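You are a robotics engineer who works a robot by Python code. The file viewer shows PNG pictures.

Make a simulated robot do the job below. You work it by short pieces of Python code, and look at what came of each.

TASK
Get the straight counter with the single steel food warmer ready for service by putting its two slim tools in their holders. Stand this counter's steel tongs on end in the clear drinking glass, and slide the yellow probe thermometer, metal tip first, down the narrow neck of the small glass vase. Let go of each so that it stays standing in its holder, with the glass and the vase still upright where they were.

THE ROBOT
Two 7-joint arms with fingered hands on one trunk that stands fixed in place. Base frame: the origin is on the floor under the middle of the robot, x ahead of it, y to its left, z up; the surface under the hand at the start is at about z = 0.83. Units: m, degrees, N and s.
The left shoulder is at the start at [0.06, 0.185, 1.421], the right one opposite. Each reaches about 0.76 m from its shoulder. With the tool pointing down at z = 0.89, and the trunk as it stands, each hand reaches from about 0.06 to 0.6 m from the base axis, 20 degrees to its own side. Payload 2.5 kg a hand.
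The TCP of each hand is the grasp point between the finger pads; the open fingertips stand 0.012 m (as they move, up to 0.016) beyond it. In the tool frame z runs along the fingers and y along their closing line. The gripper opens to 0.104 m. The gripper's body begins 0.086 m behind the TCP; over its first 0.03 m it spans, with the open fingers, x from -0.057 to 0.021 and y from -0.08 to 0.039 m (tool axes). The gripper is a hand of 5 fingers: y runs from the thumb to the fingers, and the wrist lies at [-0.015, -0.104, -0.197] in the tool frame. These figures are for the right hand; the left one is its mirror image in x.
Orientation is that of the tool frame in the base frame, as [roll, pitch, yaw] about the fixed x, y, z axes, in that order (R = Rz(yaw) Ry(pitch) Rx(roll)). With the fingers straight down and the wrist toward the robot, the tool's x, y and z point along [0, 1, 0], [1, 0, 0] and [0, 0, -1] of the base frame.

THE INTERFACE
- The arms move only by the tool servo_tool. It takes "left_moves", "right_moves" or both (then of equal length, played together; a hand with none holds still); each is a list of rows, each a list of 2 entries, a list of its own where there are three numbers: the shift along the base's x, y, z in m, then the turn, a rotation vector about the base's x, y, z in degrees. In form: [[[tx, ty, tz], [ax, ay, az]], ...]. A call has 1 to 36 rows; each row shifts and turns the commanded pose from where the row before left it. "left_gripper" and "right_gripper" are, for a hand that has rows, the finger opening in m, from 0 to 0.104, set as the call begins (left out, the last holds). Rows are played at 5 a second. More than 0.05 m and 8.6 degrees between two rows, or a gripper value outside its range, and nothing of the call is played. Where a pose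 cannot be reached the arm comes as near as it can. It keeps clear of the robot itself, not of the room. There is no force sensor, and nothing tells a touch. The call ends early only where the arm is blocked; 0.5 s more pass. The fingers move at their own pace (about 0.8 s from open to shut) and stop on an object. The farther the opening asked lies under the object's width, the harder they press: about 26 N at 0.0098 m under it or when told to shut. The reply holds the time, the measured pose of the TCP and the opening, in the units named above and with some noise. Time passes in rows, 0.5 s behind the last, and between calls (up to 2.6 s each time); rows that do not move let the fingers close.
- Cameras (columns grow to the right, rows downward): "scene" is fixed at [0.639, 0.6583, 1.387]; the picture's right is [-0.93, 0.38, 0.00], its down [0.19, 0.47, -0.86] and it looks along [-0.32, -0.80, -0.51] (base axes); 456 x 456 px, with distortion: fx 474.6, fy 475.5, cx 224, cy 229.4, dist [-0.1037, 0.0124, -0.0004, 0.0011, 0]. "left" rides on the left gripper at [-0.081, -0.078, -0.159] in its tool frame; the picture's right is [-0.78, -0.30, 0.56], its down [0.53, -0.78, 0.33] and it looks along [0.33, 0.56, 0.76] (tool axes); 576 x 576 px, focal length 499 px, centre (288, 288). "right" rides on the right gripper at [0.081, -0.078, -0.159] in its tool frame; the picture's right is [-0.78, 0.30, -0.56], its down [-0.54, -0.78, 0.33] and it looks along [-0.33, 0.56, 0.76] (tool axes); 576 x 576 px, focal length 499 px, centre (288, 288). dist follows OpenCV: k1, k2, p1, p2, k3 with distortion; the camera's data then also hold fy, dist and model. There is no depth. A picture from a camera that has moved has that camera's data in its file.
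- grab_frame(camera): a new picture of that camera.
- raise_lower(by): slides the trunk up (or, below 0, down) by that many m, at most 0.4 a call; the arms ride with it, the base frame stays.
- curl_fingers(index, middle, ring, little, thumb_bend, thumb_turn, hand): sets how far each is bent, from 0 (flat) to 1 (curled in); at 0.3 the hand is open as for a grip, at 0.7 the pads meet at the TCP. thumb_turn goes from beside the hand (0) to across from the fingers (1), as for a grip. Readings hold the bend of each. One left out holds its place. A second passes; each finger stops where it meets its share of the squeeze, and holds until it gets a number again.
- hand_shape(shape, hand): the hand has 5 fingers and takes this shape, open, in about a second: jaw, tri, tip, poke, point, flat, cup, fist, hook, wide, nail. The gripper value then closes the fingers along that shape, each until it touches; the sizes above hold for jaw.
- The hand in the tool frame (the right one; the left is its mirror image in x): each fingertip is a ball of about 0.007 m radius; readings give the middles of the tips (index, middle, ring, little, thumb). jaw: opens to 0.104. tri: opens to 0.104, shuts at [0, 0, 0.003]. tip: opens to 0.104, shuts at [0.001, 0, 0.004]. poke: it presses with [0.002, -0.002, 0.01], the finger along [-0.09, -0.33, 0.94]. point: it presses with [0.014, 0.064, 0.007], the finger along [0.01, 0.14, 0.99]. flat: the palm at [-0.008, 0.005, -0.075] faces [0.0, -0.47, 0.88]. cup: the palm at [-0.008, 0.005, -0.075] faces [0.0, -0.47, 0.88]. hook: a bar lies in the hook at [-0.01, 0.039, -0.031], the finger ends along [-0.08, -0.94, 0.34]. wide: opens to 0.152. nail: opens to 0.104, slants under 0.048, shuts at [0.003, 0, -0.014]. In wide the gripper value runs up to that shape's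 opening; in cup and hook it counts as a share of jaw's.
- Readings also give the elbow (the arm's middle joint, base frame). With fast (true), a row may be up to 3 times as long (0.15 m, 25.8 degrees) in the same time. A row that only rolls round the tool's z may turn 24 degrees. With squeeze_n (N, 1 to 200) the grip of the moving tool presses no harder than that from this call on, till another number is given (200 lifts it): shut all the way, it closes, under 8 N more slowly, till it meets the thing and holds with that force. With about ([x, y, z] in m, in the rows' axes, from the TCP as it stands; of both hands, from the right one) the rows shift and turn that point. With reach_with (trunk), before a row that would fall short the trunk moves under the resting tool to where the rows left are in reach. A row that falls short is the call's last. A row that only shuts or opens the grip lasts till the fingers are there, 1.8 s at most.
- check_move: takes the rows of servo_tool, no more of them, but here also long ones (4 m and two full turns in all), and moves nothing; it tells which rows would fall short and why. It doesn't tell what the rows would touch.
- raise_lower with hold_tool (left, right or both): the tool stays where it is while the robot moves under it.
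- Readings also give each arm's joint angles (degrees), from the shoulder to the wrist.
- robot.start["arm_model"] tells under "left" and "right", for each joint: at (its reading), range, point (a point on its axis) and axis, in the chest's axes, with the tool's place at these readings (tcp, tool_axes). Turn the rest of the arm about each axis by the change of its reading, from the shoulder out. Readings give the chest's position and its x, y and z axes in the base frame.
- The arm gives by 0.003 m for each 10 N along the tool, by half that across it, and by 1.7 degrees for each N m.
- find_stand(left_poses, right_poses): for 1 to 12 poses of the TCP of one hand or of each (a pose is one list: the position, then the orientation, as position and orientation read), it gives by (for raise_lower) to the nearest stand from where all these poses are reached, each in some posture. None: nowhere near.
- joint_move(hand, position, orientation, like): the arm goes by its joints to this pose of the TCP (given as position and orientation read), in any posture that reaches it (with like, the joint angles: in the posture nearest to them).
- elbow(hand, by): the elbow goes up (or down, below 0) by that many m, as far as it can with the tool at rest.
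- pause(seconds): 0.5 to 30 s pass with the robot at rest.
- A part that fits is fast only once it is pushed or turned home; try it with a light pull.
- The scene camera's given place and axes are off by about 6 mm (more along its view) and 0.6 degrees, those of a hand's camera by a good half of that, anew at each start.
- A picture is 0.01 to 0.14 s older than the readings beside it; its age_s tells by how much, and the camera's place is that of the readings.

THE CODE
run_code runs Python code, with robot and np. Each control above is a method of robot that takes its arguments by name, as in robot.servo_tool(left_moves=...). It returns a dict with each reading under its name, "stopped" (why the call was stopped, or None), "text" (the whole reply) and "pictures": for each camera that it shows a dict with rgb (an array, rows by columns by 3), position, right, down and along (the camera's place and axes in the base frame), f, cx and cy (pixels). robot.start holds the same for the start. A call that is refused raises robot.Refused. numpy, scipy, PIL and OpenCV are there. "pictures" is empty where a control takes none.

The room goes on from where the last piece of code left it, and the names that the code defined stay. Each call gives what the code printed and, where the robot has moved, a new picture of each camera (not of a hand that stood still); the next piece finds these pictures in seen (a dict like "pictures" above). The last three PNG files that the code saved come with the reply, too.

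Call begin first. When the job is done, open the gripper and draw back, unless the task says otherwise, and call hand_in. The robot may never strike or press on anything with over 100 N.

Request:
begin()

```text
The code runs in /workdir/runs/start0.
time_s: 0.0
left_position: [0.5488, -0.0286, 1.2308]
left_orientation: [180.0, 0.0, 90.1]
left_gripper_width: 0.104
left_shape: jaw
left_bend: [0.3, 0.3, 0.3, 0.3, 0.3, 0.97]
left_fingertips: [[-0.006, 0.0585, 0.0036], [0.0103, 0.0589, 0.0037], [0.0283, 0.0598, -0.0005], [0.0433, 0.0577, -0.0186], [0.0003, -0.0588, 0.0018]]
left_joint angles: [70.5, 6.1, -60.3, 79.3, 31.5, -92.3, 56.1]
left_elbow: [0.3167, 0.1953, 1.3412]
right_position: [0.3218, -0.4254, 1.1158]
right_orientation: [-179.9, 0.0, 90.1]
right_gripper_width: 0.1033
right_shape: jaw
right_bend: [0.3, 0.3, 0.3, 0.3, 0.3, 0.97]
right_fingertips: [[0.0069, 0.0574, 0.0033], [-0.011, 0.0586, 0.0039], [-0.0277, 0.0594, -0.0001], [-0.0436, 0.0571, -0.0184], [0.0004, -0.0597, 0.0025]]
right_joint angles: [10.0, 113.9, -58.9, 115.4, 23.3, -4.6, 78.8]
right_elbow: [0.0541, -0.4402, 1.5147]
trunk travel left (down, up): [-0.816, 0.124]
chest position: [0.0002, 0.0008, 1.4214]
chest axes: [[1.0, 0.0, 0.0], [0.0, 1.0, 0.0], [0.0, 0.0, 1.0]]
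at 0 s; pictures: scene, right, left
```

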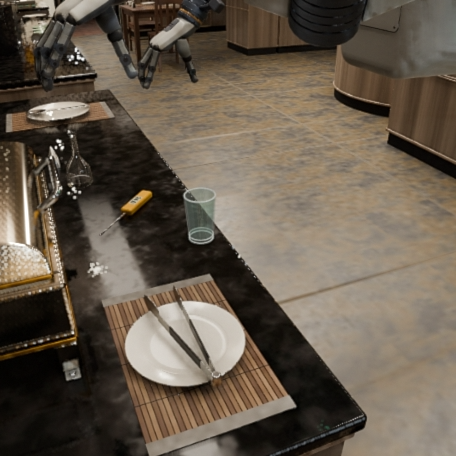

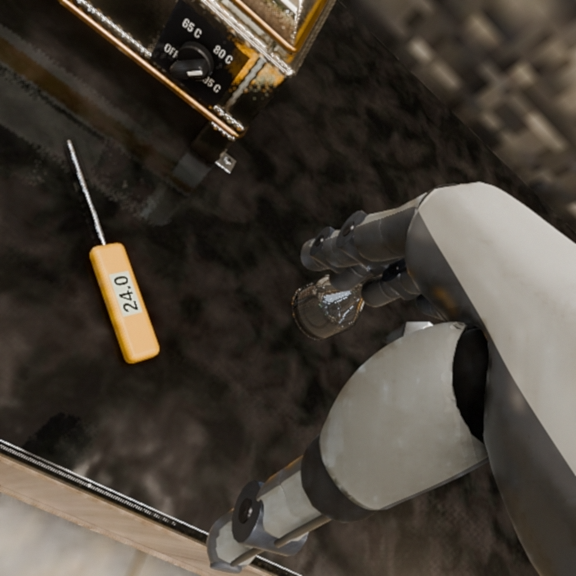

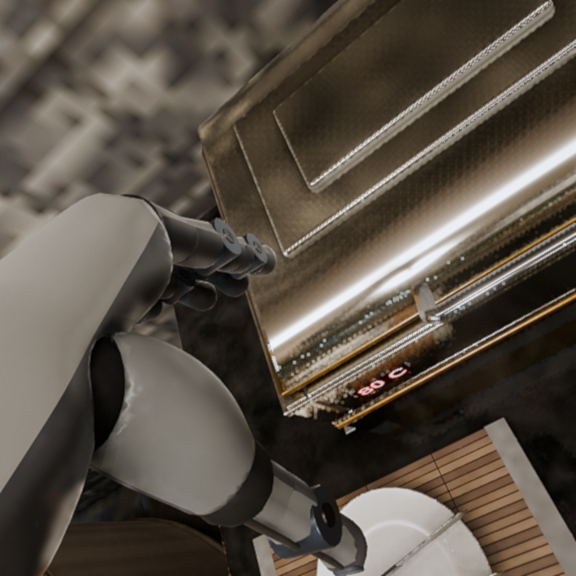

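```python
import numpy as np, cv2, json
from PIL import Image
s=robot.start
for k,v in s.items():
    if k!='pictures': print(k, v if k!='text' else '')
for c,p in s['pictures'].items():
    print(c,{k:(v if k!='rgb' else v.shape) for k,v in p.items()})
Image.fromarray(s['pictures']['scene']['rgb']).resize((1368,1368),Image.LANCZOS).save('scene.png')
```

```text
stopped None
text 
time_s 0.0
left_position [0.5488, -0.0286, 1.2308]
left_orientation [180.0, 0.0, 90.1]
left_gripper_width 0.104
left_shape jaw
left_bend [0.3, 0.3, 0.3, 0.3, 0.3, 0.97]
left_fingertips [[-0.006, 0.0585, 0.0036], [0.0103, 0.0589, 0.0037], [0.0283, 0.0598, -0.0005], [0.0433, 0.0577, -0.0186], [0.0003, -0.0588, 0.0018]]
left_joint angles [70.5, 6.1, -60.3, 79.3, 31.5, -92.3, 56.1]
left_elbow [0.3167, 0.1953, 1.3412]
right_position [0.3218, -0.4254, 1.1158]
right_orientation [-179.9, 0.0, 90.1]
right_gripper_width 0.1033
right_shape jaw
right_bend [0.3, 0.3, 0.3, 0.3, 0.3, 0.97]
right_fingertips [[0.0069, 0.0574, 0.0033], [-0.011, 0.0586, 0.0039], [-0.0277, 0.0594, -0.0001], [-0.0436, 0.0571, -0.0184], [0.0004, -0.0597, 0.0025]]
right_joint angles [10.0, 113.9, -58.9, 115.4, 23.3, -4.6, 78.8]
right_elbow [0.0541, -0.4402, 1.5147]
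trunk travel left (down, up) [-0.816, 0.124]
chest position [0.0002, 0.0008, 1.4214]
chest axes [[1.0, 0.0, 0.0], [0.0, 1.0, 0.0], [0.0, 0.0, 1.0]]
arm_model {'left': {'at': [70.46, 6.08, -60.3, 79.33, 31.55, -92.26, 56.08], 'range': [[-66.0, 170.0], [-23.0, 147.0], [-147.0, 147.0], [2.0, 144.0], [-164.0, 164.0], [-115.0, 115.0], [-172.0, 172.0]], 'point': [[0.06, 0.1262, 0.0], [0.06, 0.185, 0.0], [0.1359, 0.1936, -0.0269], [0.3181, 0.1963, -0.0811], [0.3706, 0.1326, -0.0587], [0.4452, -0.014, 0.0062], [0.4783, -0.014, -0.0377]], 'axis': [[0.0, -1.0, 0.0], [0.3345, 0.0, 0.9424], [-0.9371, -0.106, 0.3326], [-0.241, -0.4927, -0.8362], [-0.4217, 0.8291, -0.367], [-0.6628, -0.5581, -0.4993], [-0.6017, -0.0001, 0.7988]], 'slides': [False, False, False, False, False, False, False], 'tcp': [0.5496, -0.029, -0.1911], 'tool_axes': [[-0.0001, 1.0, 0.0], [1.0, 0.0001, -0.0002], [-0.0002, 0.0, -1.0]]}, 'right': {'at': [9.99, 113.94, -58.92, 115.41, 23.35, -4.57, 78.81], 'range': [[-66.0, 170.0], [-23.0, 147.0], [-147.0, 147.0], [2.0, 144.0], [-164.0, 164.0], [-115.0, 115.0], [-172.0, 172.0]], 'point': [[0.06, -0.1262, 0.0], [0.06, -0.185, 0.0], [0.0543, -0.259, 0.0324], [0.0539, -0.4387, 0.0943], [0.1091, -0.4517, 0.0302], [0.2173, -0.4379, -0.1089], [0.2504, -0.4379, -0.1529]], 'axis': [[0.0, -1.0, 0.0], [-0.9848, 0.0, -0.1735], [-0.0704, -0.914, 0.3996], [0.7616, 0.2095, 0.6133], [0.6122, 0.0782, -0.7869], [0.7836, -0.1939, 0.5903], [0.6017, 0.0001, -0.7987]], 'slides': [False, False, False, False, False, False, False], 'tcp': [0.3217, -0.4229, -0.3062], 'tool_axes': [[-0.0002, 1.0, -0.0001], [1.0, 0.0002, -0.0001], [-0.0001, -0.0001, -1.0]]}}
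scene {'position': array([0.639 , 0.6583, 1.387 ]), 'right': array([-0.9261,  0.3773,  0.    ]), 'down': array([ 0.1921,  0.4715, -0.8607]), 'along': array([-0.3247, -0.7971, -0.5092]), 'f': 474.6, 'cx': 224.0, 'cy': 229.4, 'fy': 475.5, 'dist': array([-0.1037,  0.0124, -0.0004,  0.0011,  0.    ]), 'model': 'radial', 'age_s': 0.081, 'rgb': (456, 456, 3)}
right {'position': array([ 0.2439, -0.3432,  1.2732]), 'right': array([ 0.2955, -0.7769,  0.556 ]), 'down': array([-0.7778, -0.5336, -0.3323]), 'along': array([ 0.5549, -0.3342, -0.7619]), 'f': 498.6, 'cx': 288.0, 'cy': 288.0, 'age_s': 0.038, 'rgb': (576, 576, 3)}
left {'position': array([ 0.471 , -0.1101,  1.3895]), 'right': array([-0.2974, -0.7758, -0.5566]), 'down': array([-0.7765,  0.5357, -0.3318]), 'along': array([ 0.5556,  0.3335, -0.7617]), 'f': 498.6, 'cx': 288.0, 'cy': 288.0, 'age_s': 0.037, 'rgb': (576, 576, 3)}
at 0 s; pictures: scene.png
```

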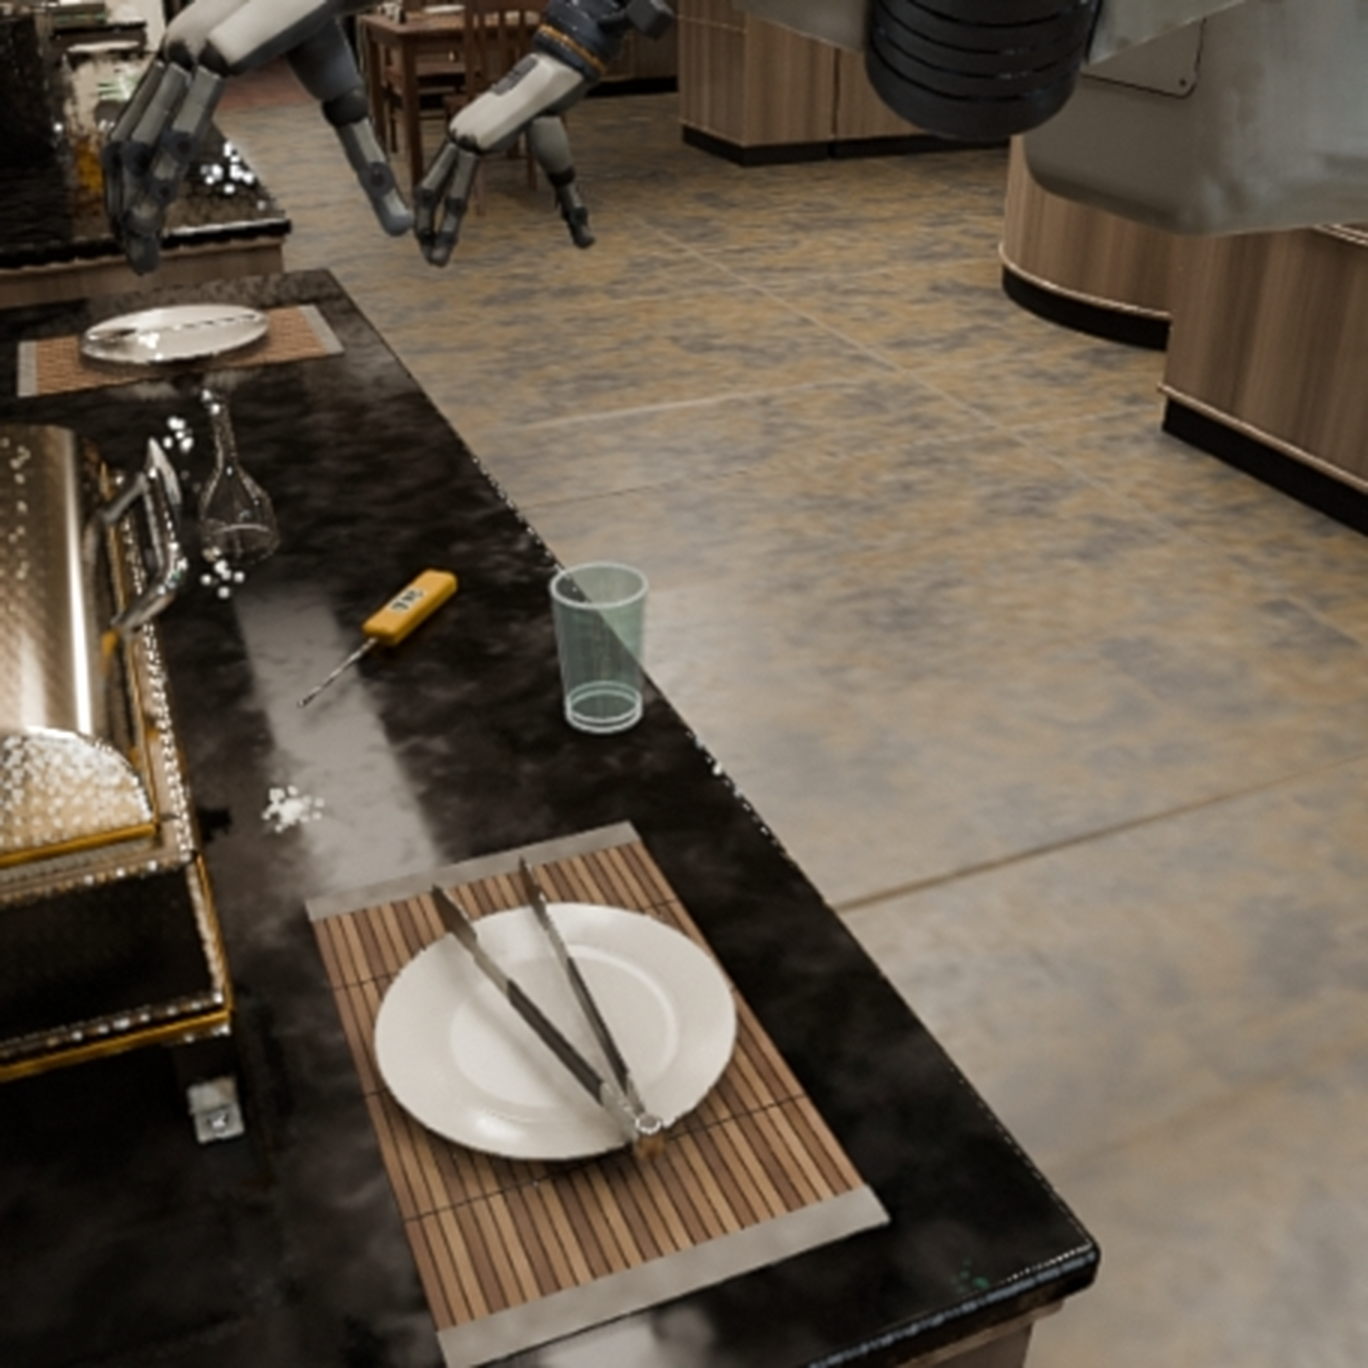

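```python
from scipy.spatial.transform import Rotation as Rot
np.set_printoptions(precision=4,suppress=True)
def ray(p,u,v):
    if 'dist' in p and p['dist'] is not None:
        K=np.array([[p['f'],0,p['cx']],[0,p.get('fy',p['f']),p['cy']],[0,0,1]])
        x,y=cv2.undistortPoints(np.array([[[u,v]]],float),K,np.array(p['dist']))[0,0]
    else:
        x,y=(u-p['cx'])/p['f'],(v-p['cy'])/p['f']
    d=np.array(p['along'])+x*np.array(p['right'])+y*np.array(p['down'])
    return np.array(p['position']),d/np.linalg.norm(d)
def onz(p,u,v,z):
    o,d=ray(p,u,v); return o+d*(z-o[2])/d[2]
def proj(p,P):
    P=np.atleast_2d(P)-np.array(p['position'])
    c=np.stack([P@p['right'],P@p['down'],P@p['along']],1)
    if 'dist' in p and p['dist'] is not None:
        K=np.array([[p['f'],0,p['cx']],[0,p.get('fy',p['f']),p['cy']],[0,0,1]])
        return cv2.projectPoints(c,np.zeros(3),np.zeros(3),K,np.array(p['dist']))[0][:,0]
    return np.stack([p['cx']+p['f']*c[:,0]/c[:,2],p['cy']+p['f']*c[:,1]/c[:,2]],1)
def tri(obs):
    A=np.zeros((3,3));b=np.zeros(3)
    for p,u,v in obs:
        o,d=ray(p,u,v);M=np.eye(3)-np.outer(d,d);A+=M;b+=M@o
    X=np.linalg.solve(A,b)
    return X,[np.round(proj(p,X)[0]-[u,v],1) for p,u,v in obs]
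def crop(p,u0,v0,u1,v1,name,k=None,gamma=1.0,grid=True,pts=None):
    im=p['rgb'][v0:v1,u0:u1].astype(float)/255
    im=(im**gamma*255).astype(np.uint8)
    k=k or max(1,int(1000/max(u1-u0,v1-v0)))
    im=cv2.resize(im,None,fx=k,fy=k,interpolation=cv2.INTER_CUBIC)
    if grid:
        st=10 if k>=5 else (20 if k>=3 else 50)
        for u in range((u0//st+1)*st,u1,st):
            x=int((u-u0+.5)*k);cv2.line(im,(x,0),(x,8),(0,255,0),1);cv2.putText(im,str(u),(x-12,20),0,.4,(0,255,0),1)
        for v in range((v0//st+1)*st,v1,st):
            y=int((v-v0+.5)*k);cv2.line(im,(0,y),(8,y),(0,255,0),1);cv2.putText(im,str(v),(10,y+4),0,.4,(0,255,0),1)
    if pts is not None:
        for u,v in proj(p,np.array(pts)):
            cv2.circle(im,(int((u-u0+.5)*k),int((v-v0+.5)*k)),2,(255,0,0),-1)
    Image.fromarray(im).save(name)
S0=s['pictures']['scene'];R0=s['pictures']['right'];L0=s['pictures']['left']
print('thermo tip',tri([(S0,100,235),(R0,69,141)]))
print('thermo neck',tri([(S0,124,213),(R0,104,245)]))
print('thermo end',tri([(S0,147,192),(R0,142,358)]))
for n,(u,v),z in [('glass base',(201,237),.83),('vase base',(79,180),.83),('hinge',(216,375),.86),('tipA',(145,296),.86),('tipB',(174,287),.86),('plate',(185,343),.85),('farplate',(58,111),.85)]:
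    print(n,onz(S0,u,v,z))
crop(S0,0,80,130,200,'a.png',gamma=.7)
crop(S0,110,270,260,400,'b.png')
```

```text
thermo tip (array([ 0.5552, -0.2666,  0.8457]), [array([1.2, 0.6]), array([ 2.6, -1.6])])
thermo neck (array([ 0.4829, -0.3456,  0.8452]), [array([1.9, 0.8]), array([ 4.5, -3. ])])
thermo end (array([ 0.4055, -0.4246,  0.8505]), [array([2. , 0.8]), array([ 5.1, -3.9])])
glass base [ 0.3443 -0.2021  0.83  ]
vase base [ 0.5611 -0.6229  0.83  ]
hinge [0.4695 0.2113 0.86  ]
tipA [ 0.5198 -0.0053  0.86  ]
tipB [ 0.4643 -0.0111  0.86  ]
plate [0.4877 0.1224 0.85  ]
farplate [ 0.56   -1.2852  0.85  ]
at 0 s; pictures: a.png, b.png
```

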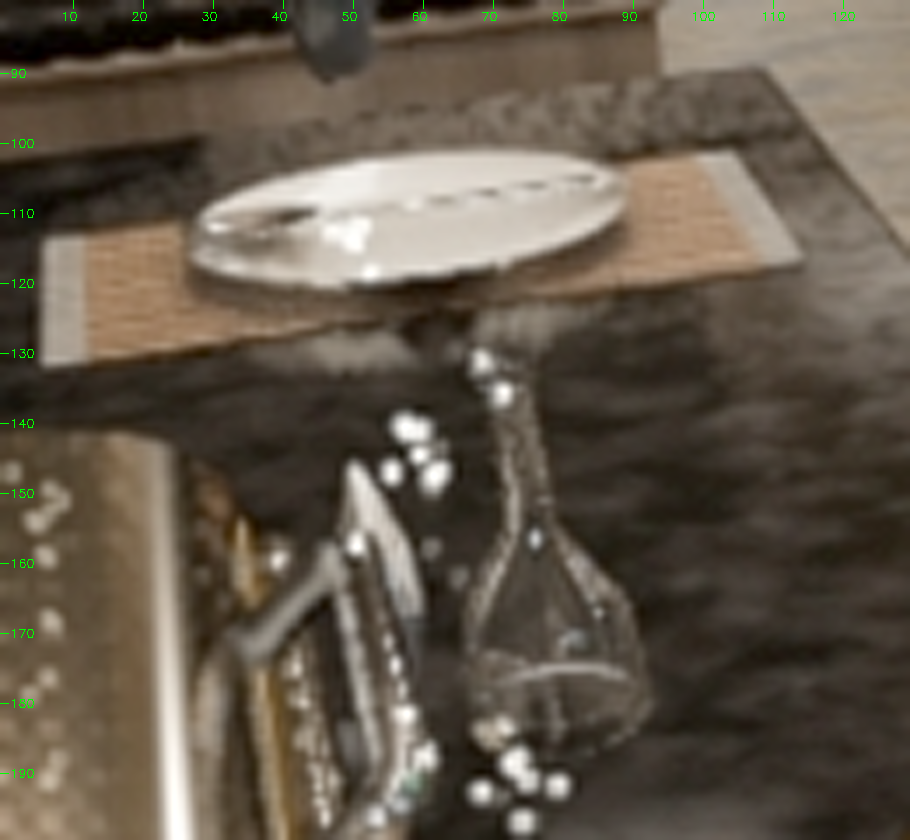

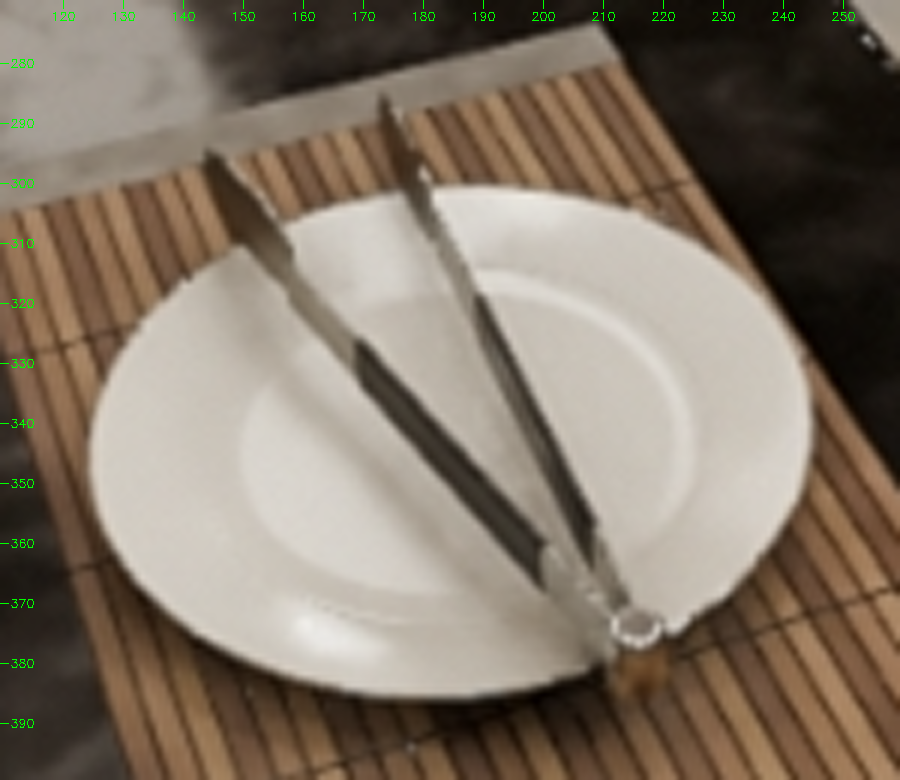

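```python
last=dict(s)
def upd(r):
    global last
    for k,v in r.items():
        if k not in('pictures','text'): last[k]=v
    if r.get('stopped'): print('STOPPED',r['stopped'])
    return r
def pose(h):
    return np.array(last[h+'_position']),Rot.from_euler('xyz',last[h+'_orientation'],degrees=True)
cmd={h:pose(h) for h in('left','right')}
def rows_to(p0,R0_,p1,R1,step=.03,ang=6,n=None):
    dp=np.array(p1)-p0; rv=(R1*R0_.inv()).as_rotvec(degrees=True)
    n=n or max(1,int(np.ceil(max(np.linalg.norm(dp)/step,np.linalg.norm(rv)/ang))))
    return [[list(map(float,dp/n)),list(map(float,rv/n))] for _ in range(n)]
def st(h):
    print(h,last[h+'_position'],last[h+'_orientation'],'w',last[h+'_gripper_width'],'q',last[h+'_joint angles'],'elb',last[h+'_elbow'],'chest',last['chest position'][2],'t',last['time_s'])
def go(h,p=None,R=None,step=.03,ang=6,grip=None,show=True,**kw):
    p0,Rc=cmd[h]
    pm,Rm=pose(h)
    if np.linalg.norm(pm-p0)>.008 or (Rm*Rc.inv()).magnitude()>np.radians(3):
        print('cmd differs from measured',pm-p0); p0,Rc=pm,Rm
    p=p0 if p is None else np.array(p,float); R=Rc if R is None else R
    rows=rows_to(p0,Rc,p,R,step,ang)
    while rows:
        a={h+'_moves':rows[:36]}; rows=rows[36:]
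        if grip is not None: a[h+'_gripper']=grip
        r=upd(robot.servo_tool(**a,**kw))
        if r.get('stopped'): print(r['text']);break
    cmd[h]=(p,R)
    pm,Rm=pose(h)
    e=np.linalg.norm(pm-p);ea=np.degrees((Rm*R.inv()).magnitude())
    if e>.004 or ea>1.5: print('ERR',pm-p,ea, r['text'][:600])
    if show: st(h)
    return r
def E(r,p,y): return Rot.from_euler('xyz',[r,p,y],degrees=True)
def eul(R): return list(map(float,R.as_euler('xyz',degrees=True)))
def Rz(a): return Rot.from_euler('z',a,degrees=True)
def Ry(a): return Rot.from_euler('y',a,degrees=True)
def Rx(a): return Rot.from_euler('x',a,degrees=True)
DOWN=E(180,0,90)
def chk(h,way):
    p0,Rc=cmd[h];rows=[]
    for p,R in way:
        rows+=rows_to(p0,Rc,p,R,n=1);p0,Rc=np.array(p),R
    r=robot.check_move(**{h+'_moves':rows});print(r['text'] if isinstance(r,dict) and 'text' in r else r);return r
print(tri([(S0,79,180),(R0,325,312)]))
chk('left',[([.33,.08,1.10],DOWN)])
chk('right',[([.36,-.60,1.12],DOWN)])
```

```text
(array([ 0.5616, -0.5887,  0.843 ]), [array([0.7, 0.6]), array([ 1.6, -1.2])])
every row is in reach
left fingertips at the last pose, as now bent (base frame): [[0.389, 0.074, 1.096], [0.39, 0.091, 1.095], [0.391, 0.108, 1.099], [0.388, 0.123, 1.118], [0.272, 0.08, 1.097]]
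every row is in reach
right fingertips at the last pose, as now bent (base frame): [[0.418, -0.592, 1.116], [0.419, -0.609, 1.115], [0.419, -0.626, 1.119], [0.417, -0.641, 1.138], [0.301, -0.597, 1.117]]
at 0 s; pictures: scene
```

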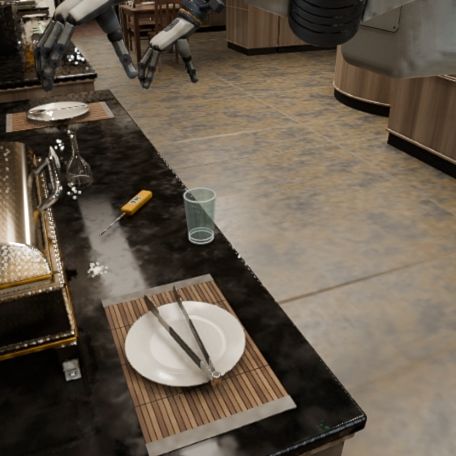

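```python
r=go('left',[.36,.16,1.10],DOWN); L1=r['pictures']['left']
r=go('right',[.40,-.66,1.10],DOWN); R1=r['pictures']['right']
```

```text
left [0.362, 0.1594, 1.097] [179.9, 0.1, 90.1] w 0.104 q [31.1, 60.2, -61.2, 136.3, 19.3, -78.4, 71.3] elb [0.1435, 0.4111, 1.2964] chest 1.4217 t 2.5
Traceback (most recent call last):
  File "code4", line 1, in <module>
    r=go('left',[.36,.16,1.10],DOWN); L1=r['pictures']['left']
                                         ~~~~~~~~~~~~~^^^^^^^^
KeyError: 'left'
at 2 s; pictures: scene, left
```

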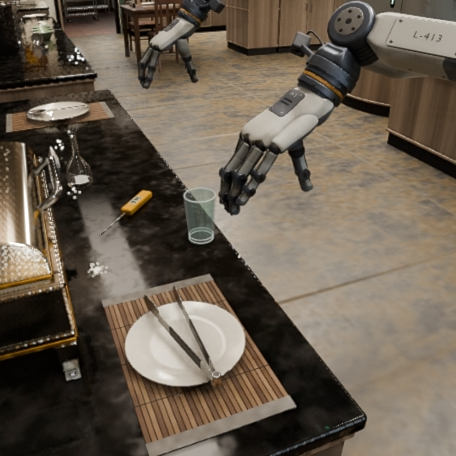

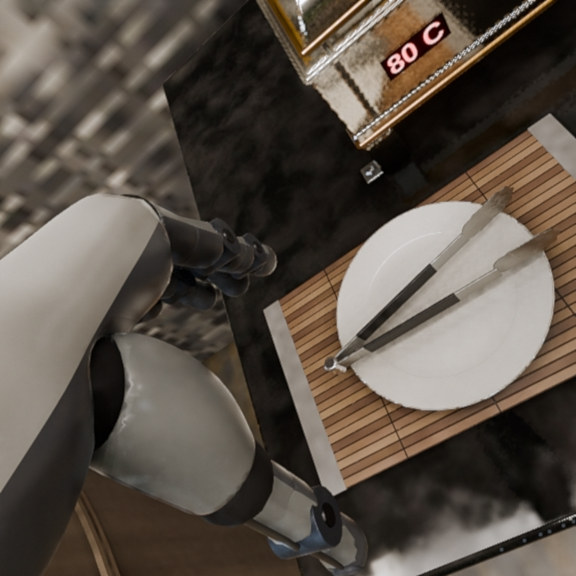

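```python
def cam(c):
    r=robot.grab_frame(camera=c); upd(r); return r['pictures'][c]
L1=cam('left')
r=go('right',[.40,-.66,1.10],DOWN); R1=cam('right')
crop(L1,300,160,576,420,'a.png')
```

```text
ERR [-0.0074  0.0254  0.0001] 0.14142134726243705 time_s: 7.0
left_position: [0.3624, 0.1596, 1.097]
left_orientation: [180.0, 0.0, 90.1]
left_gripper_width: 0.104
left_shape: jaw
left_bend: [0.3, 0.3, 0.3, 0.3, 0.3, 0.97]
left_fingertips: [[-0.006, 0.0585, 0.0036], [0.0103, 0.0589, 0.0037], [0.0283, 0.0598, -0.0005], [0.0433, 0.0577, -0.0186], [0.0003, -0.0588, 0.0018]]
left_joint angles: [31.0, 60.0, -61.3, 136.0, 19.2, -78.3, 71.3]
left_elbow: [0.1448, 0.4102, 1.2957]
right_position: [0.3926, -0.6346, 1.1001]
right_orientation: [-179.9, 0.1, 90.0]
right_gripper_width: 0.1037
right_shape: jaw
right_bend: [0.3, 0.3, 0.3, 0.3, 0.3, 0.97]
righ
right [0.3926, -0.6346, 1.1001] [-179.9, 0.1, 90.0] w 0.1037 q [58.4, 65.1, -73.4, 9.2, 136.8, -59.8, -73.5] elb [0.1753, -0.4226, 1.3604] chest 1.424 t 7.0
at 7 s; pictures: scene, right, a.png
```

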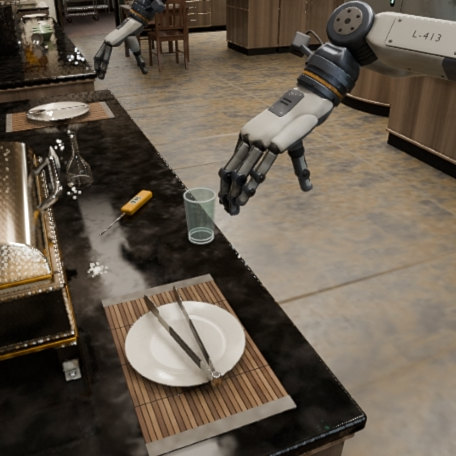

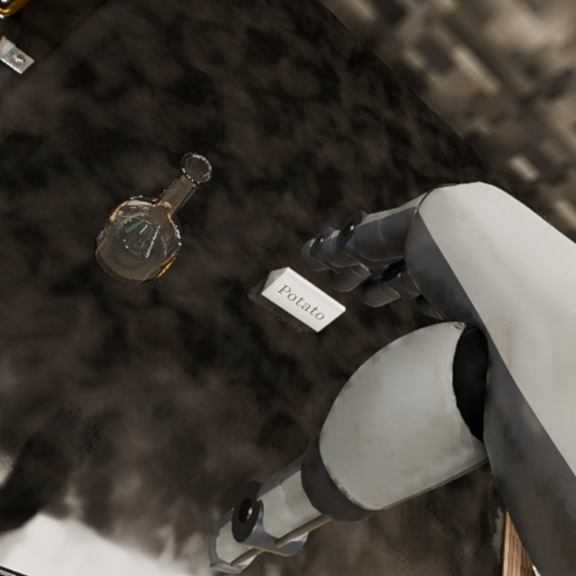

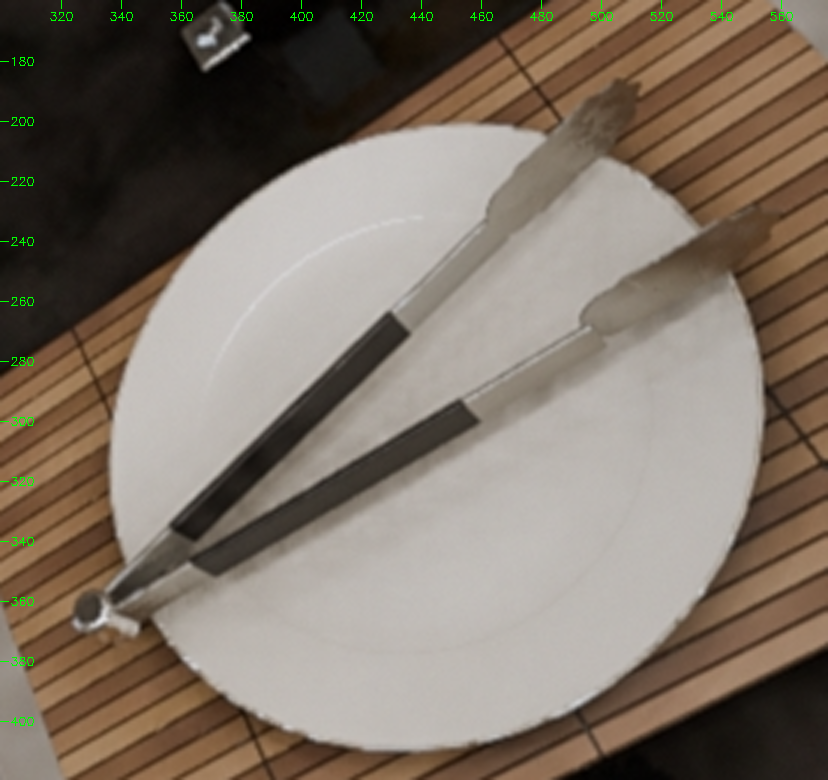

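```python
cmd['right']=pose('right')
crop(R1,80,135,240,295,'a.png',gamma=.6)
print(tri([(S0,72.5,131),(R1,196,168)]))
print(tri([(S0,79,180),(R1,132,247),(R0,325,312)]))
AM=s['arm_model']
def fk(h,q,cz=1.4214,full=False):
    m=AM[h];R=np.eye(3);t=np.zeros(3);pts=[]
    for i in range(7):
        a=np.array(m['axis'][i]);a=a/np.linalg.norm(a);p=np.array(m['point'][i])
        pts.append(R@p+t+[0,0,cz])
        Ri=Rot.from_rotvec(a*np.radians(q[i]-m['at'][i])).as_matrix()
        t=t+R@(p-Ri@p);R=R@Ri
    P=R@np.array(m['tcp'])+t+[0,0,cz];Rt=R@np.array(m['tool_axes']).T
    return (P,Rt,pts) if full else (P,Rt)
for h in('left','right'):
    print(fk(h,last[h+'_joint angles'],last['chest position'][2])[0],last[h+'_position'])
from scipy.optimize import least_squares
def ik(h,p,R,q0,cz=1.4214,w=1e-4):
    lo,hi=np.array(AM[h]['range']).T; lo=lo+3;hi=hi-3
    Rm=R.as_matrix();q0=np.clip(q0,lo+.1,hi-.1)
    def f(q):
        P,Rt=fk(h,q,cz)
        return np.r_[(P-p)*10,Rot.from_matrix(Rt@Rm.T).as_rotvec(),w*(q-q0)]
    o=least_squares(f,q0,bounds=(lo,hi),max_nfev=60)
    return o.x,np.linalg.norm(o.fun[:6])
def iks(h,p,R,cz,n=12):
    lo,hi=np.array(AM[h]['range']).T;out=[];rg=np.random.default_rng(0)
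    for i in range(n):
        q,e=ik(h,np.array(p),R,rg.uniform(lo,hi)*.7+.15*(lo+hi),cz,w=2e-5)
        if e<.01: out.append((np.min(np.minimum(q-lo,hi-q)),q,fk(h,q,cz,True)[2][3]))
    out.sort(key=lambda x:-x[0]);return out
```

```text
(array([ 0.558 , -0.5773,  0.9861]), [array([1.2, 0.9]), array([ 4.1, -3.4])])
(array([ 0.5583, -0.5811,  0.8462]), [array([2.1, 0.4]), array([ 7. , -0.6]), array([-2.3, -3.1])])
[0.362  0.1594 1.0984] [0.3624, 0.1596, 1.097]
[ 0.3914 -0.6347  1.1008] [0.3926, -0.6346, 1.1001]
at 7 s; pictures: a.png
```

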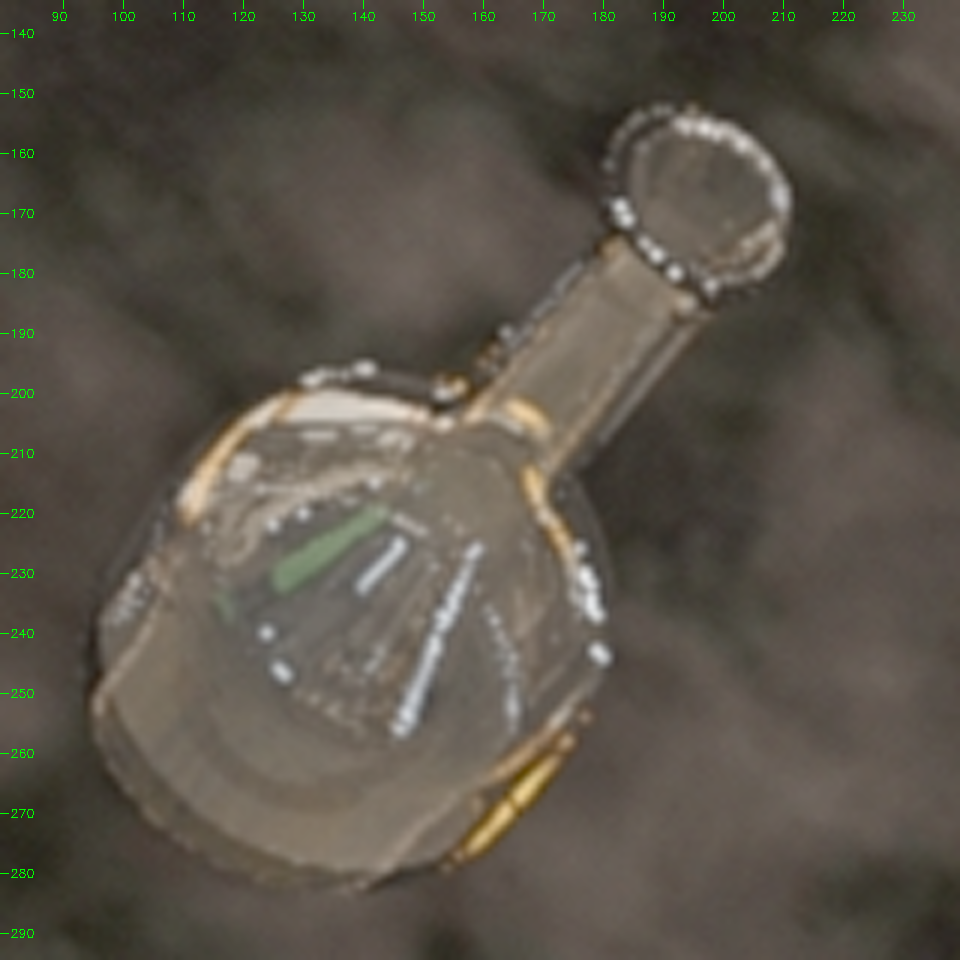

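```python
import time
def frame(x,z):
    x=np.array(x,float);z=np.array(z,float);z/=np.linalg.norm(z);x=x-z*(x@z);x/=np.linalg.norm(x)
    return Rot.from_matrix(np.stack([x,np.cross(z,x),z],1))
d=np.array([.69,.73,0])
t0=time.time()
for sg in (1,-1):
  for cz in (1.42,1.27):
    o=iks('right',[.444,-.385,.84],frame(sg*d,[0,0,-1]),cz,6)
    print('pick',sg,cz,[(round(m),np.round(q),np.round(e,2)) for m,q,e in o[:2]])
  for yaw in (-90,-60,-30,0,30):
    z=[np.cos(np.radians(yaw)),np.sin(np.radians(yaw)),0]
    for cz in (1.35,):
      o=iks('right',[.558,-.577,1.08],frame([0,0,-sg],z),cz,5)
      print(' ins',sg,yaw,cz,[(round(m),np.round(q),np.round(e,2)) for m,q,e in o[:2]])
print(time.time()-t0)
```

```text
pick 1 1.42 [(43, array([ 36.,  38., -86.,  45.,  15., -33., 108.]), array([ 0.19, -0.34,  1.24])), (20, array([ 50.,  -3., 123.,  45., -10., -11., -81.]), array([ 0.26, -0.19,  1.24]))]
pick 1 1.27 [(54, array([ 39.,  63., -73.,  90.,  24., -58.,  95.]), array([ 0.15, -0.42,  1.17])), (46, array([  60.,   64., -101.,   90.,   27.,  -54.,  105.]), array([ 0.18, -0.42,  1.2 ]))]
 ins 1 -90 1.35 [(41, array([ 35.,  29., -12.,  43., -73., -41.,  18.]), array([ 0.21, -0.31,  1.16])), (37, array([  36.,   14.,   25.,   43., -112.,  -26.,   19.]), array([ 0.23, -0.26,  1.15]))]
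 ins 1 -60 1.35 [(55, array([  17.,   46.,  -12.,   57., -105.,  -16.,   65.]), array([ 0.13, -0.38,  1.17])), (48, array([  46.,   62.,  -82.,   57.,  116.,   40., -110.]), array([ 0.17, -0.41,  1.25]))]
 ins 1 -30 1.35 []
 ins 1 0 1.35 []
 ins 1 30 1.35 []
pick -1 1.42 []
pick -1 1.27 []
 ins -1 -90 1.35 []
 ins -1 -60 1.35 []
 ins -1 -30 1.35 [(28, array([ 54.,   5.,  94.,  36., -32.,  33.,  59.]), array([ 0.28, -0.23,  1.19])), (25, array([  63.,    8.,  122.,   36.,  111.,  -40., -111.]), array([ 0.29, -0.24,  1.22]))]
 ins -1 0 1.35 [(43, array([ 23.,  25.,  30.,  45.,  -4.,  12., 103.]), array([ 0.17, -0.31,  1.14])), (39, array([  19.,   34.,    9.,   45., -125.,  -16., -114.]), array([ 0.15, -0.34,  1.15]))]
 ins -1 30 1.35 []
12.779428720474243
at 7 s; pictures: none, as the robot has not moved
```

```python
for cz in (1.42,1.32,1.25):
    o=iks('left',[.485,.055,.86],DOWN,cz,5)
    print('pick',cz,[(round(m),np.round(q),np.round(e,2)) for m,q,e in o[:2]])
    for yaw in (-90,-70,-50):
      z=[np.cos(np.radians(yaw)),np.sin(np.radians(yaw)),0]
      o=iks('left',[.344,-.2,1.02],frame([0,0,-1],z),cz,4)
      print(' ins',yaw,cz,[(round(m),np.round(q),np.round(e,2)) for m,q,e in o[:2]])
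r=go('right',[.40,-.55,1.12],DOWN)
upd(robot.raise_lower(by=-0.10,hold_tool='both'));st('left');st('right')
```

```text
pick 1.42 [(34, array([ 44.,  11., -95.,  50.,   9., -39.,  88.]), array([0.24, 0.22, 1.22])), (15, array([ 17.,  -8., -14.,  50., -22., -34.,  30.]), array([0.16, 0.14, 1.17]))]
 ins -90 1.42 [(27, array([ 26.,   4., -95.,  54.,  66.,  42.,  64.]), array([0.18, 0.18, 1.18])), (13, array([ -1., -10., -30.,  54., -41.,  35., 115.]), array([0.07, 0.13, 1.16]))]
 ins -70 1.42 [(20, array([ 18.,  -3., -95.,  53.,  87.,  57.,  41.]), array([0.14, 0.15, 1.16])), (6, array([-10., -17., -30.,  53.,  -7.,  35.,  76.]), array([0.03, 0.09, 1.17]))]
 ins -50 1.42 [(4, array([ 11., -19., -91.,  34.,  92.,  74.,  38.]), array([0.11, 0.08, 1.18])), (3, array([  3., -20., -69.,  34.,  67.,  66.,  40.]), array([0.08, 0.08, 1.17]))]
pick 1.32 [(46, array([  57.,   23., -100.,   81.,   20.,  -56.,   89.]), array([0.27, 0.27, 1.18]))]
 ins -90 1.32 [(39, array([ 25.,  16., -84.,  88.,  90.,  27.,  29.]), array([0.17, 0.24, 1.08])), (33, array([   8.,   10.,  -61.,   88., -125.,   -9., -133.]), array([0.11, 0.22, 1.05]))]
 ins -70 1.32 [(31, array([ 18.,   8., -87.,  87., 102.,  52.,  11.]), array([0.15, 0.2 , 1.06])), (5, array([-24., -18., -32.,  87., -31.,  13.,  93.]), array([-0.03,  0.09,  1.08]))]
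 ins -50 1.32 [(17, array([ 10.,  -6., -86.,  76.,  97.,  71.,   8.]), array([0.11, 0.14, 1.06])), (3, array([-21., -20., -46.,  76.,  43.,  39.,  22.]), array([-0.02,  0.08,  1.08]))]
pick 1.25 [(49, array([ 61.,  29., -93.,  94.,  25., -66.,  82.]), array([0.28, 0.3 , 1.13]))]
 ins -90 1.25 [(40, array([ 32.,  19., -86., 104., 121.,  31.,   3.]), array([0.2 , 0.25, 1.03])), (33, array([  7.,  10., -57., 104., -22., -11., 123.]), array([0.1 , 0.22, 0.98]))]
 ins -70 1.25 [(33, array([ 24.,  10., -88., 103., 117.,  57.,  -5.]), array([0.17, 0.21, 1.  ])), (14, array([ -6.,   1., -59., 103., -75., -27., 158.]), array([0.04, 0.17, 0.98]))]
 ins -50 1.25 [(19, array([ 18.,  -4., -90.,  92., 109.,  79.,  -6.]), array([0.14, 0.14, 0.99])), (3, array([ -4.,  -8., -71.,  93., -90., -57., 169.]), array([0.05, 0.13, 0.99]))]
right [0.3996, -0.549, 1.1204] [179.9, -0.2, 89.8] w 0.1037 q [53.8, 90.2, -77.4, 69.7, 122.2, -35.3, -37.4] elb [0.0768, -0.4533, 1.4111] chest 1.4201 t 8.9
left [0.3627, 0.1603, 1.0986] [179.9, 0.0, 90.1] w 0.1037 q [43.5, 61.4, -53.5, 143.9, 37.6, -90.6, 69.4] elb [0.1685, 0.4141, 1.2451] chest 1.34 t 10.7
right [0.3983, -0.5498, 1.1219] [179.8, -0.2, 89.8] w 0.1037 q [52.7, 95.4, -61.9, 74.3, 112.3, -48.0, -27.9] elb [0.0605, -0.4537, 1.3543] chest 1.34 t 10.7
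at 11 s; pictures: scene, right
```

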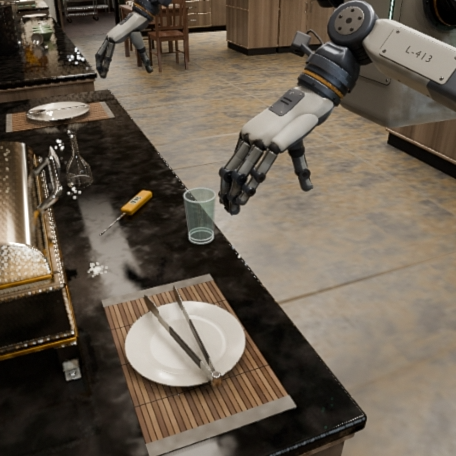

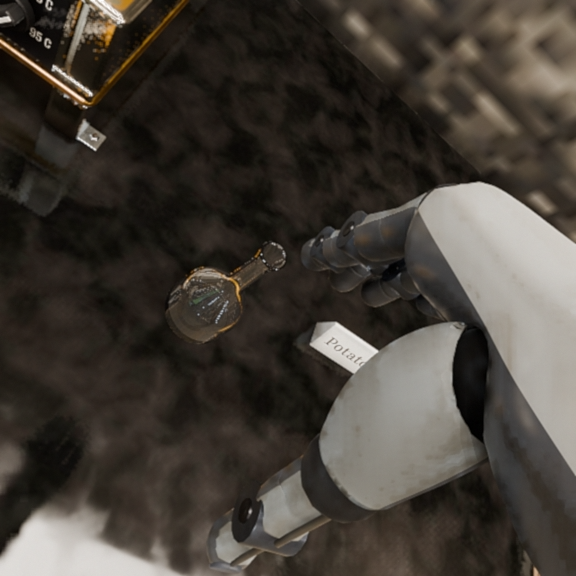

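```python
R2=cam('right')
CAM={'right':dict(p=np.array([.081,-.078,-.159]),M=np.array([[-.777,.297,-.556],[-.535,-.777,.332],[-.334,.556,.762]])),
     'left':dict(p=np.array([-.081,-.078,-.159]),M=np.array([[-.777,-.297,.556],[.535,-.777,.332],[.334,.556,.762]]))}
def viewpose(h,R,X,u,v,dist):
    c=CAM[h];dv=c['M'].T@np.array([(u-288)/499,(v-288)/499,1]);dv/=np.linalg.norm(dv)
    return np.array(X)-R.apply(c['p']+dv*dist)
VM=np.array([.558,-.577,.986])
def insR(yaw,tilt=0):
    z=np.array([np.cos(np.radians(yaw))*np.cos(np.radians(tilt)),np.sin(np.radians(yaw))*np.cos(np.radians(tilt)),-np.sin(np.radians(tilt))])
    return frame([0,0,-1],z)
views=[]
for R,u,v,dd in [(Rz(-35)*DOWN,170,250,.30),(insR(-80,55),150,250,.29),(insR(-70,25),130,300,.28),(Rz(30)*DOWN,150,150,.32)]:
    p=viewpose('right',R,VM,u,v,dd);views.append((p,R));print(p,eul(R),'cam',p+R.apply(CAM['right']['p']))
chk('right',views[:3])
```

```text
[ 0.4638 -0.571   1.0797] [180.0, 1.2722218725854067e-14, 54.999999999999986] cam [ 0.4464 -0.4599  1.2387]
[ 0.4881 -0.5866  1.0929] [-179.99999999999997, 35.000000000000014, 100.00000000000001] cam [ 0.3839 -0.445   1.1767]
[ 0.4991 -0.5327  1.0745] [-179.99999999999997, 65.0, 110.0] cam [ 0.3648 -0.3918  1.0683]
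[ 0.4927 -0.7182  1.0724] [-179.99999999999997, 0.0, 119.99999999999999] cam [ 0.3846 -0.687   1.2314]
every row is in reach
right fingertips at the last pose, as now bent (base frame): [[0.553, -0.512, 1.069], [0.556, -0.519, 1.084], [0.558, -0.523, 1.101], [0.552, -0.513, 1.123], [0.443, -0.554, 1.075]]
at 11 s; pictures: scene
```

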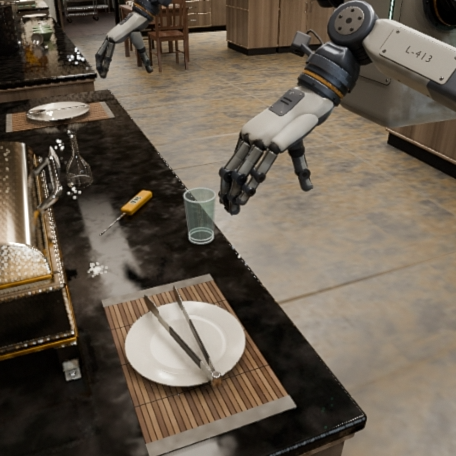

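```python
def snap(c):
    p=cam(c)
    if c!='scene': p['tcp']=pose(c)
    p['poses']={h:pose(h) for h in('left','right')}
    return p
RV=[]
for i,(p,R) in enumerate(views[:3]):
    go('right',p,R); upd(robot.pause(seconds=.5)); RV.append(snap('right'))
def montage(items,name,half=30,k=8,gamma=.6,cols=3):
    tiles=[]
    for p,X in items:
        u,v=np.round(proj(p,X)[0] if len(X)==3 else X).astype(int)
        pad=np.pad(p['rgb'],((200,200),(200,200),(0,0)))
        q=dict(p);im=pad[v-half+200:v+half+200,u-half+200:u+half+200]
        im=((im/255.)**gamma*255).astype(np.uint8);im=cv2.resize(im,None,fx=k,fy=k,interpolation=cv2.INTER_CUBIC)
        for a in range(((u-half)//10+1)*10,u+half,10):
            x=int((a-u+half+.5)*k);cv2.line(im,(x,0),(x,8),(0,255,0),1);cv2.putText(im,str(a),(x-12,20),0,.4,(0,255,0),1)
        for a in range(((v-half)//10+1)*10,v+half,10):
            y=int((a-v+half+.5)*k);cv2.line(im,(0,y),(8,y),(0,255,0),1);cv2.putText(im,str(a),(10,y+4),0,.4,(0,255,0),1)
        if len(X)==3:
            uu,vv=proj(p,X)[0];cv2.drawMarker(im,(int((uu-u+half+.5)*k),int((vv-v+half+.5)*k)),(255,0,0),0,10,1)
        print('tile origin',u-half,v-half,'k',k)
        tiles.append(im)
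    while len(tiles)%cols: tiles.append(np.zeros_like(tiles[0]))
    Image.fromarray(np.vstack([np.hstack(tiles[i:i+cols]) for i in range(0,len(tiles),cols)])).save(name)
montage([(p,VM) for p in [R1,R2]+RV],'a.png',half=35,k=6)
```

```text
right [0.4616, -0.5693, 1.0811] [180.0, -0.1, 54.6] w 0.1037 q [53.9, 79.4, -58.8, 68.5, 68.1, -50.2, 30.4] elb [0.1198, -0.4479, 1.3078] chest 1.3401 t 12.4
right [0.4867, -0.5855, 1.0944] [179.8, 35.2, 99.9] w 0.1037 q [52.4, 80.4, -61.4, 73.5, 61.0, -35.1, -15.1] elb [0.1152, -0.4494, 1.3085] chest 1.3401 t 15.2
right [0.498, -0.5322, 1.0759] [179.9, 64.9, 110.0] w 0.1037 q [42.5, 79.1, -70.1, 93.3, -9.7, -42.1, 33.5] elb [0.1138, -0.4483, 1.2897] chest 1.3373 t 17.4
tile origin 165 129 k 6
tile origin 241 218 k 6
tile origin 134 214 k 6
tile origin 113 213 k 6
tile origin 97 261 k 6
at 18 s; pictures: scene, right, a.png
```

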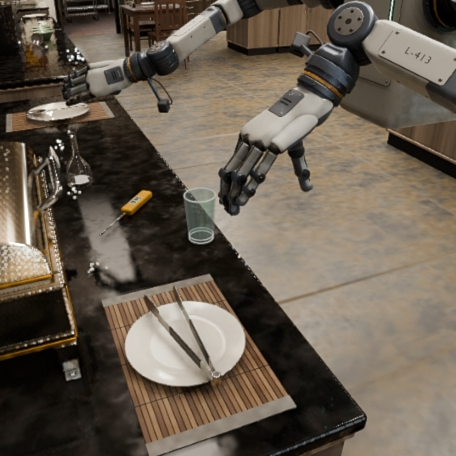

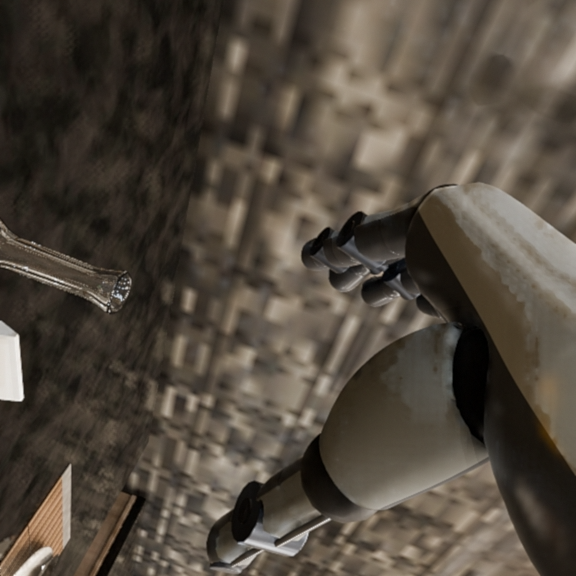

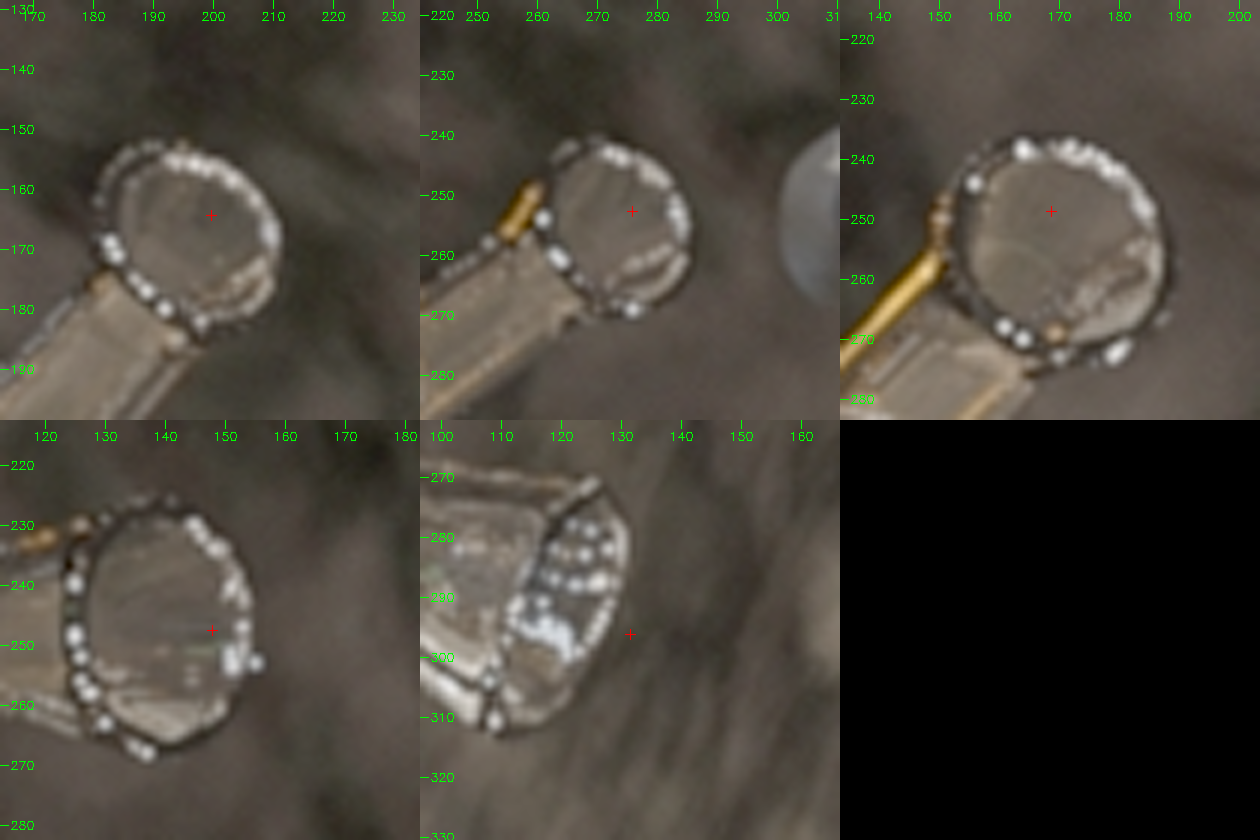

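```python
vobs=list(zip([R1,R2]+RV,[195.8,272.8,169.5,139.2,118.7],[167.4,255.3,255.8,247.3,291.2]))
VM,res=tri(vobs);print(VM,res)
TH=np.array([.47,-.36,.84])
GL=np.array([.344,-.202,.89])
views=[]
for R,X,u,v,dd in [(Rz(-43)*DOWN,TH,170,300,.40),(Rz(25)*DOWN,GL,150,200,.38)]:
    p=viewpose('right',R,X,u,v,dd);views.append((p,R));print(p,eul(R),'cam',p+R.apply(CAM['right']['p']))
chk('right',views)
```

```text
[ 0.5578 -0.5773  0.9799] [array([0.5, 2. ]), array([-0.8,  0.9]), array([-4.1, -2.7]), array([0.3, 1. ]), array([2.1, 1.9])]
[ 0.3822 -0.3021  1.0317] [180.0, 0.0, 46.99999999999999] cam [ 0.3804 -0.1897  1.1907]
[ 0.2453 -0.3275  1.0404] [180.0, 0.0, 114.99999999999997] cam [ 0.1404 -0.2871  1.1994]
every row is in reach
right fingertips at the last pose, as now bent (base frame): [[0.294, -0.297, 1.038], [0.302, -0.312, 1.037], [0.309, -0.327, 1.041], [0.314, -0.342, 1.06], [0.19, -0.352, 1.039]]
at 18 s; pictures: scene
```

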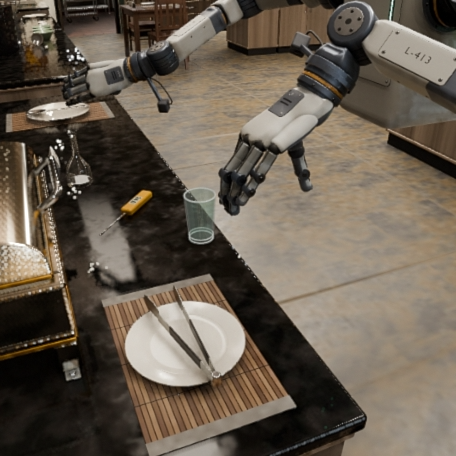

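```python
go('right',[.42,-.48,1.10],insR(-80,55))
TV=[]
for i,(p,R) in enumerate(views):
    go('right',p,R); upd(robot.pause(seconds=.5)); TV.append(snap('right'))
    Image.fromarray(TV[-1]['rgb']).save(f'v{i}.png')
```

```text
right [0.4203, -0.4796, 1.1013] [179.9, 35.2, 100.0] w 0.1037 q [47.1, 96.2, -64.9, 112.7, 37.4, -44.9, 23.7] elb [0.0585, -0.4554, 1.3472] chest 1.3374 t 19.6
right [0.3785, -0.3021, 1.0318] [179.8, -0.2, 47.0] w 0.1037 q [42.1, 73.6, -64.6, 129.4, 30.1, -87.8, 101.0] elb [0.1292, -0.4397, 1.2763] chest 1.3374 t 22.2
right [0.2444, -0.3259, 1.0411] [179.7, 0.0, 115.0] w 0.1037 q [-40.1, 26.4, 51.2, 133.9, 72.3, -81.5, -34.5] elb [-0.0796, -0.3216, 1.1518] chest 1.3406 t 27.8
at 28 s; pictures: scene, right, v0.png, v1.png
```

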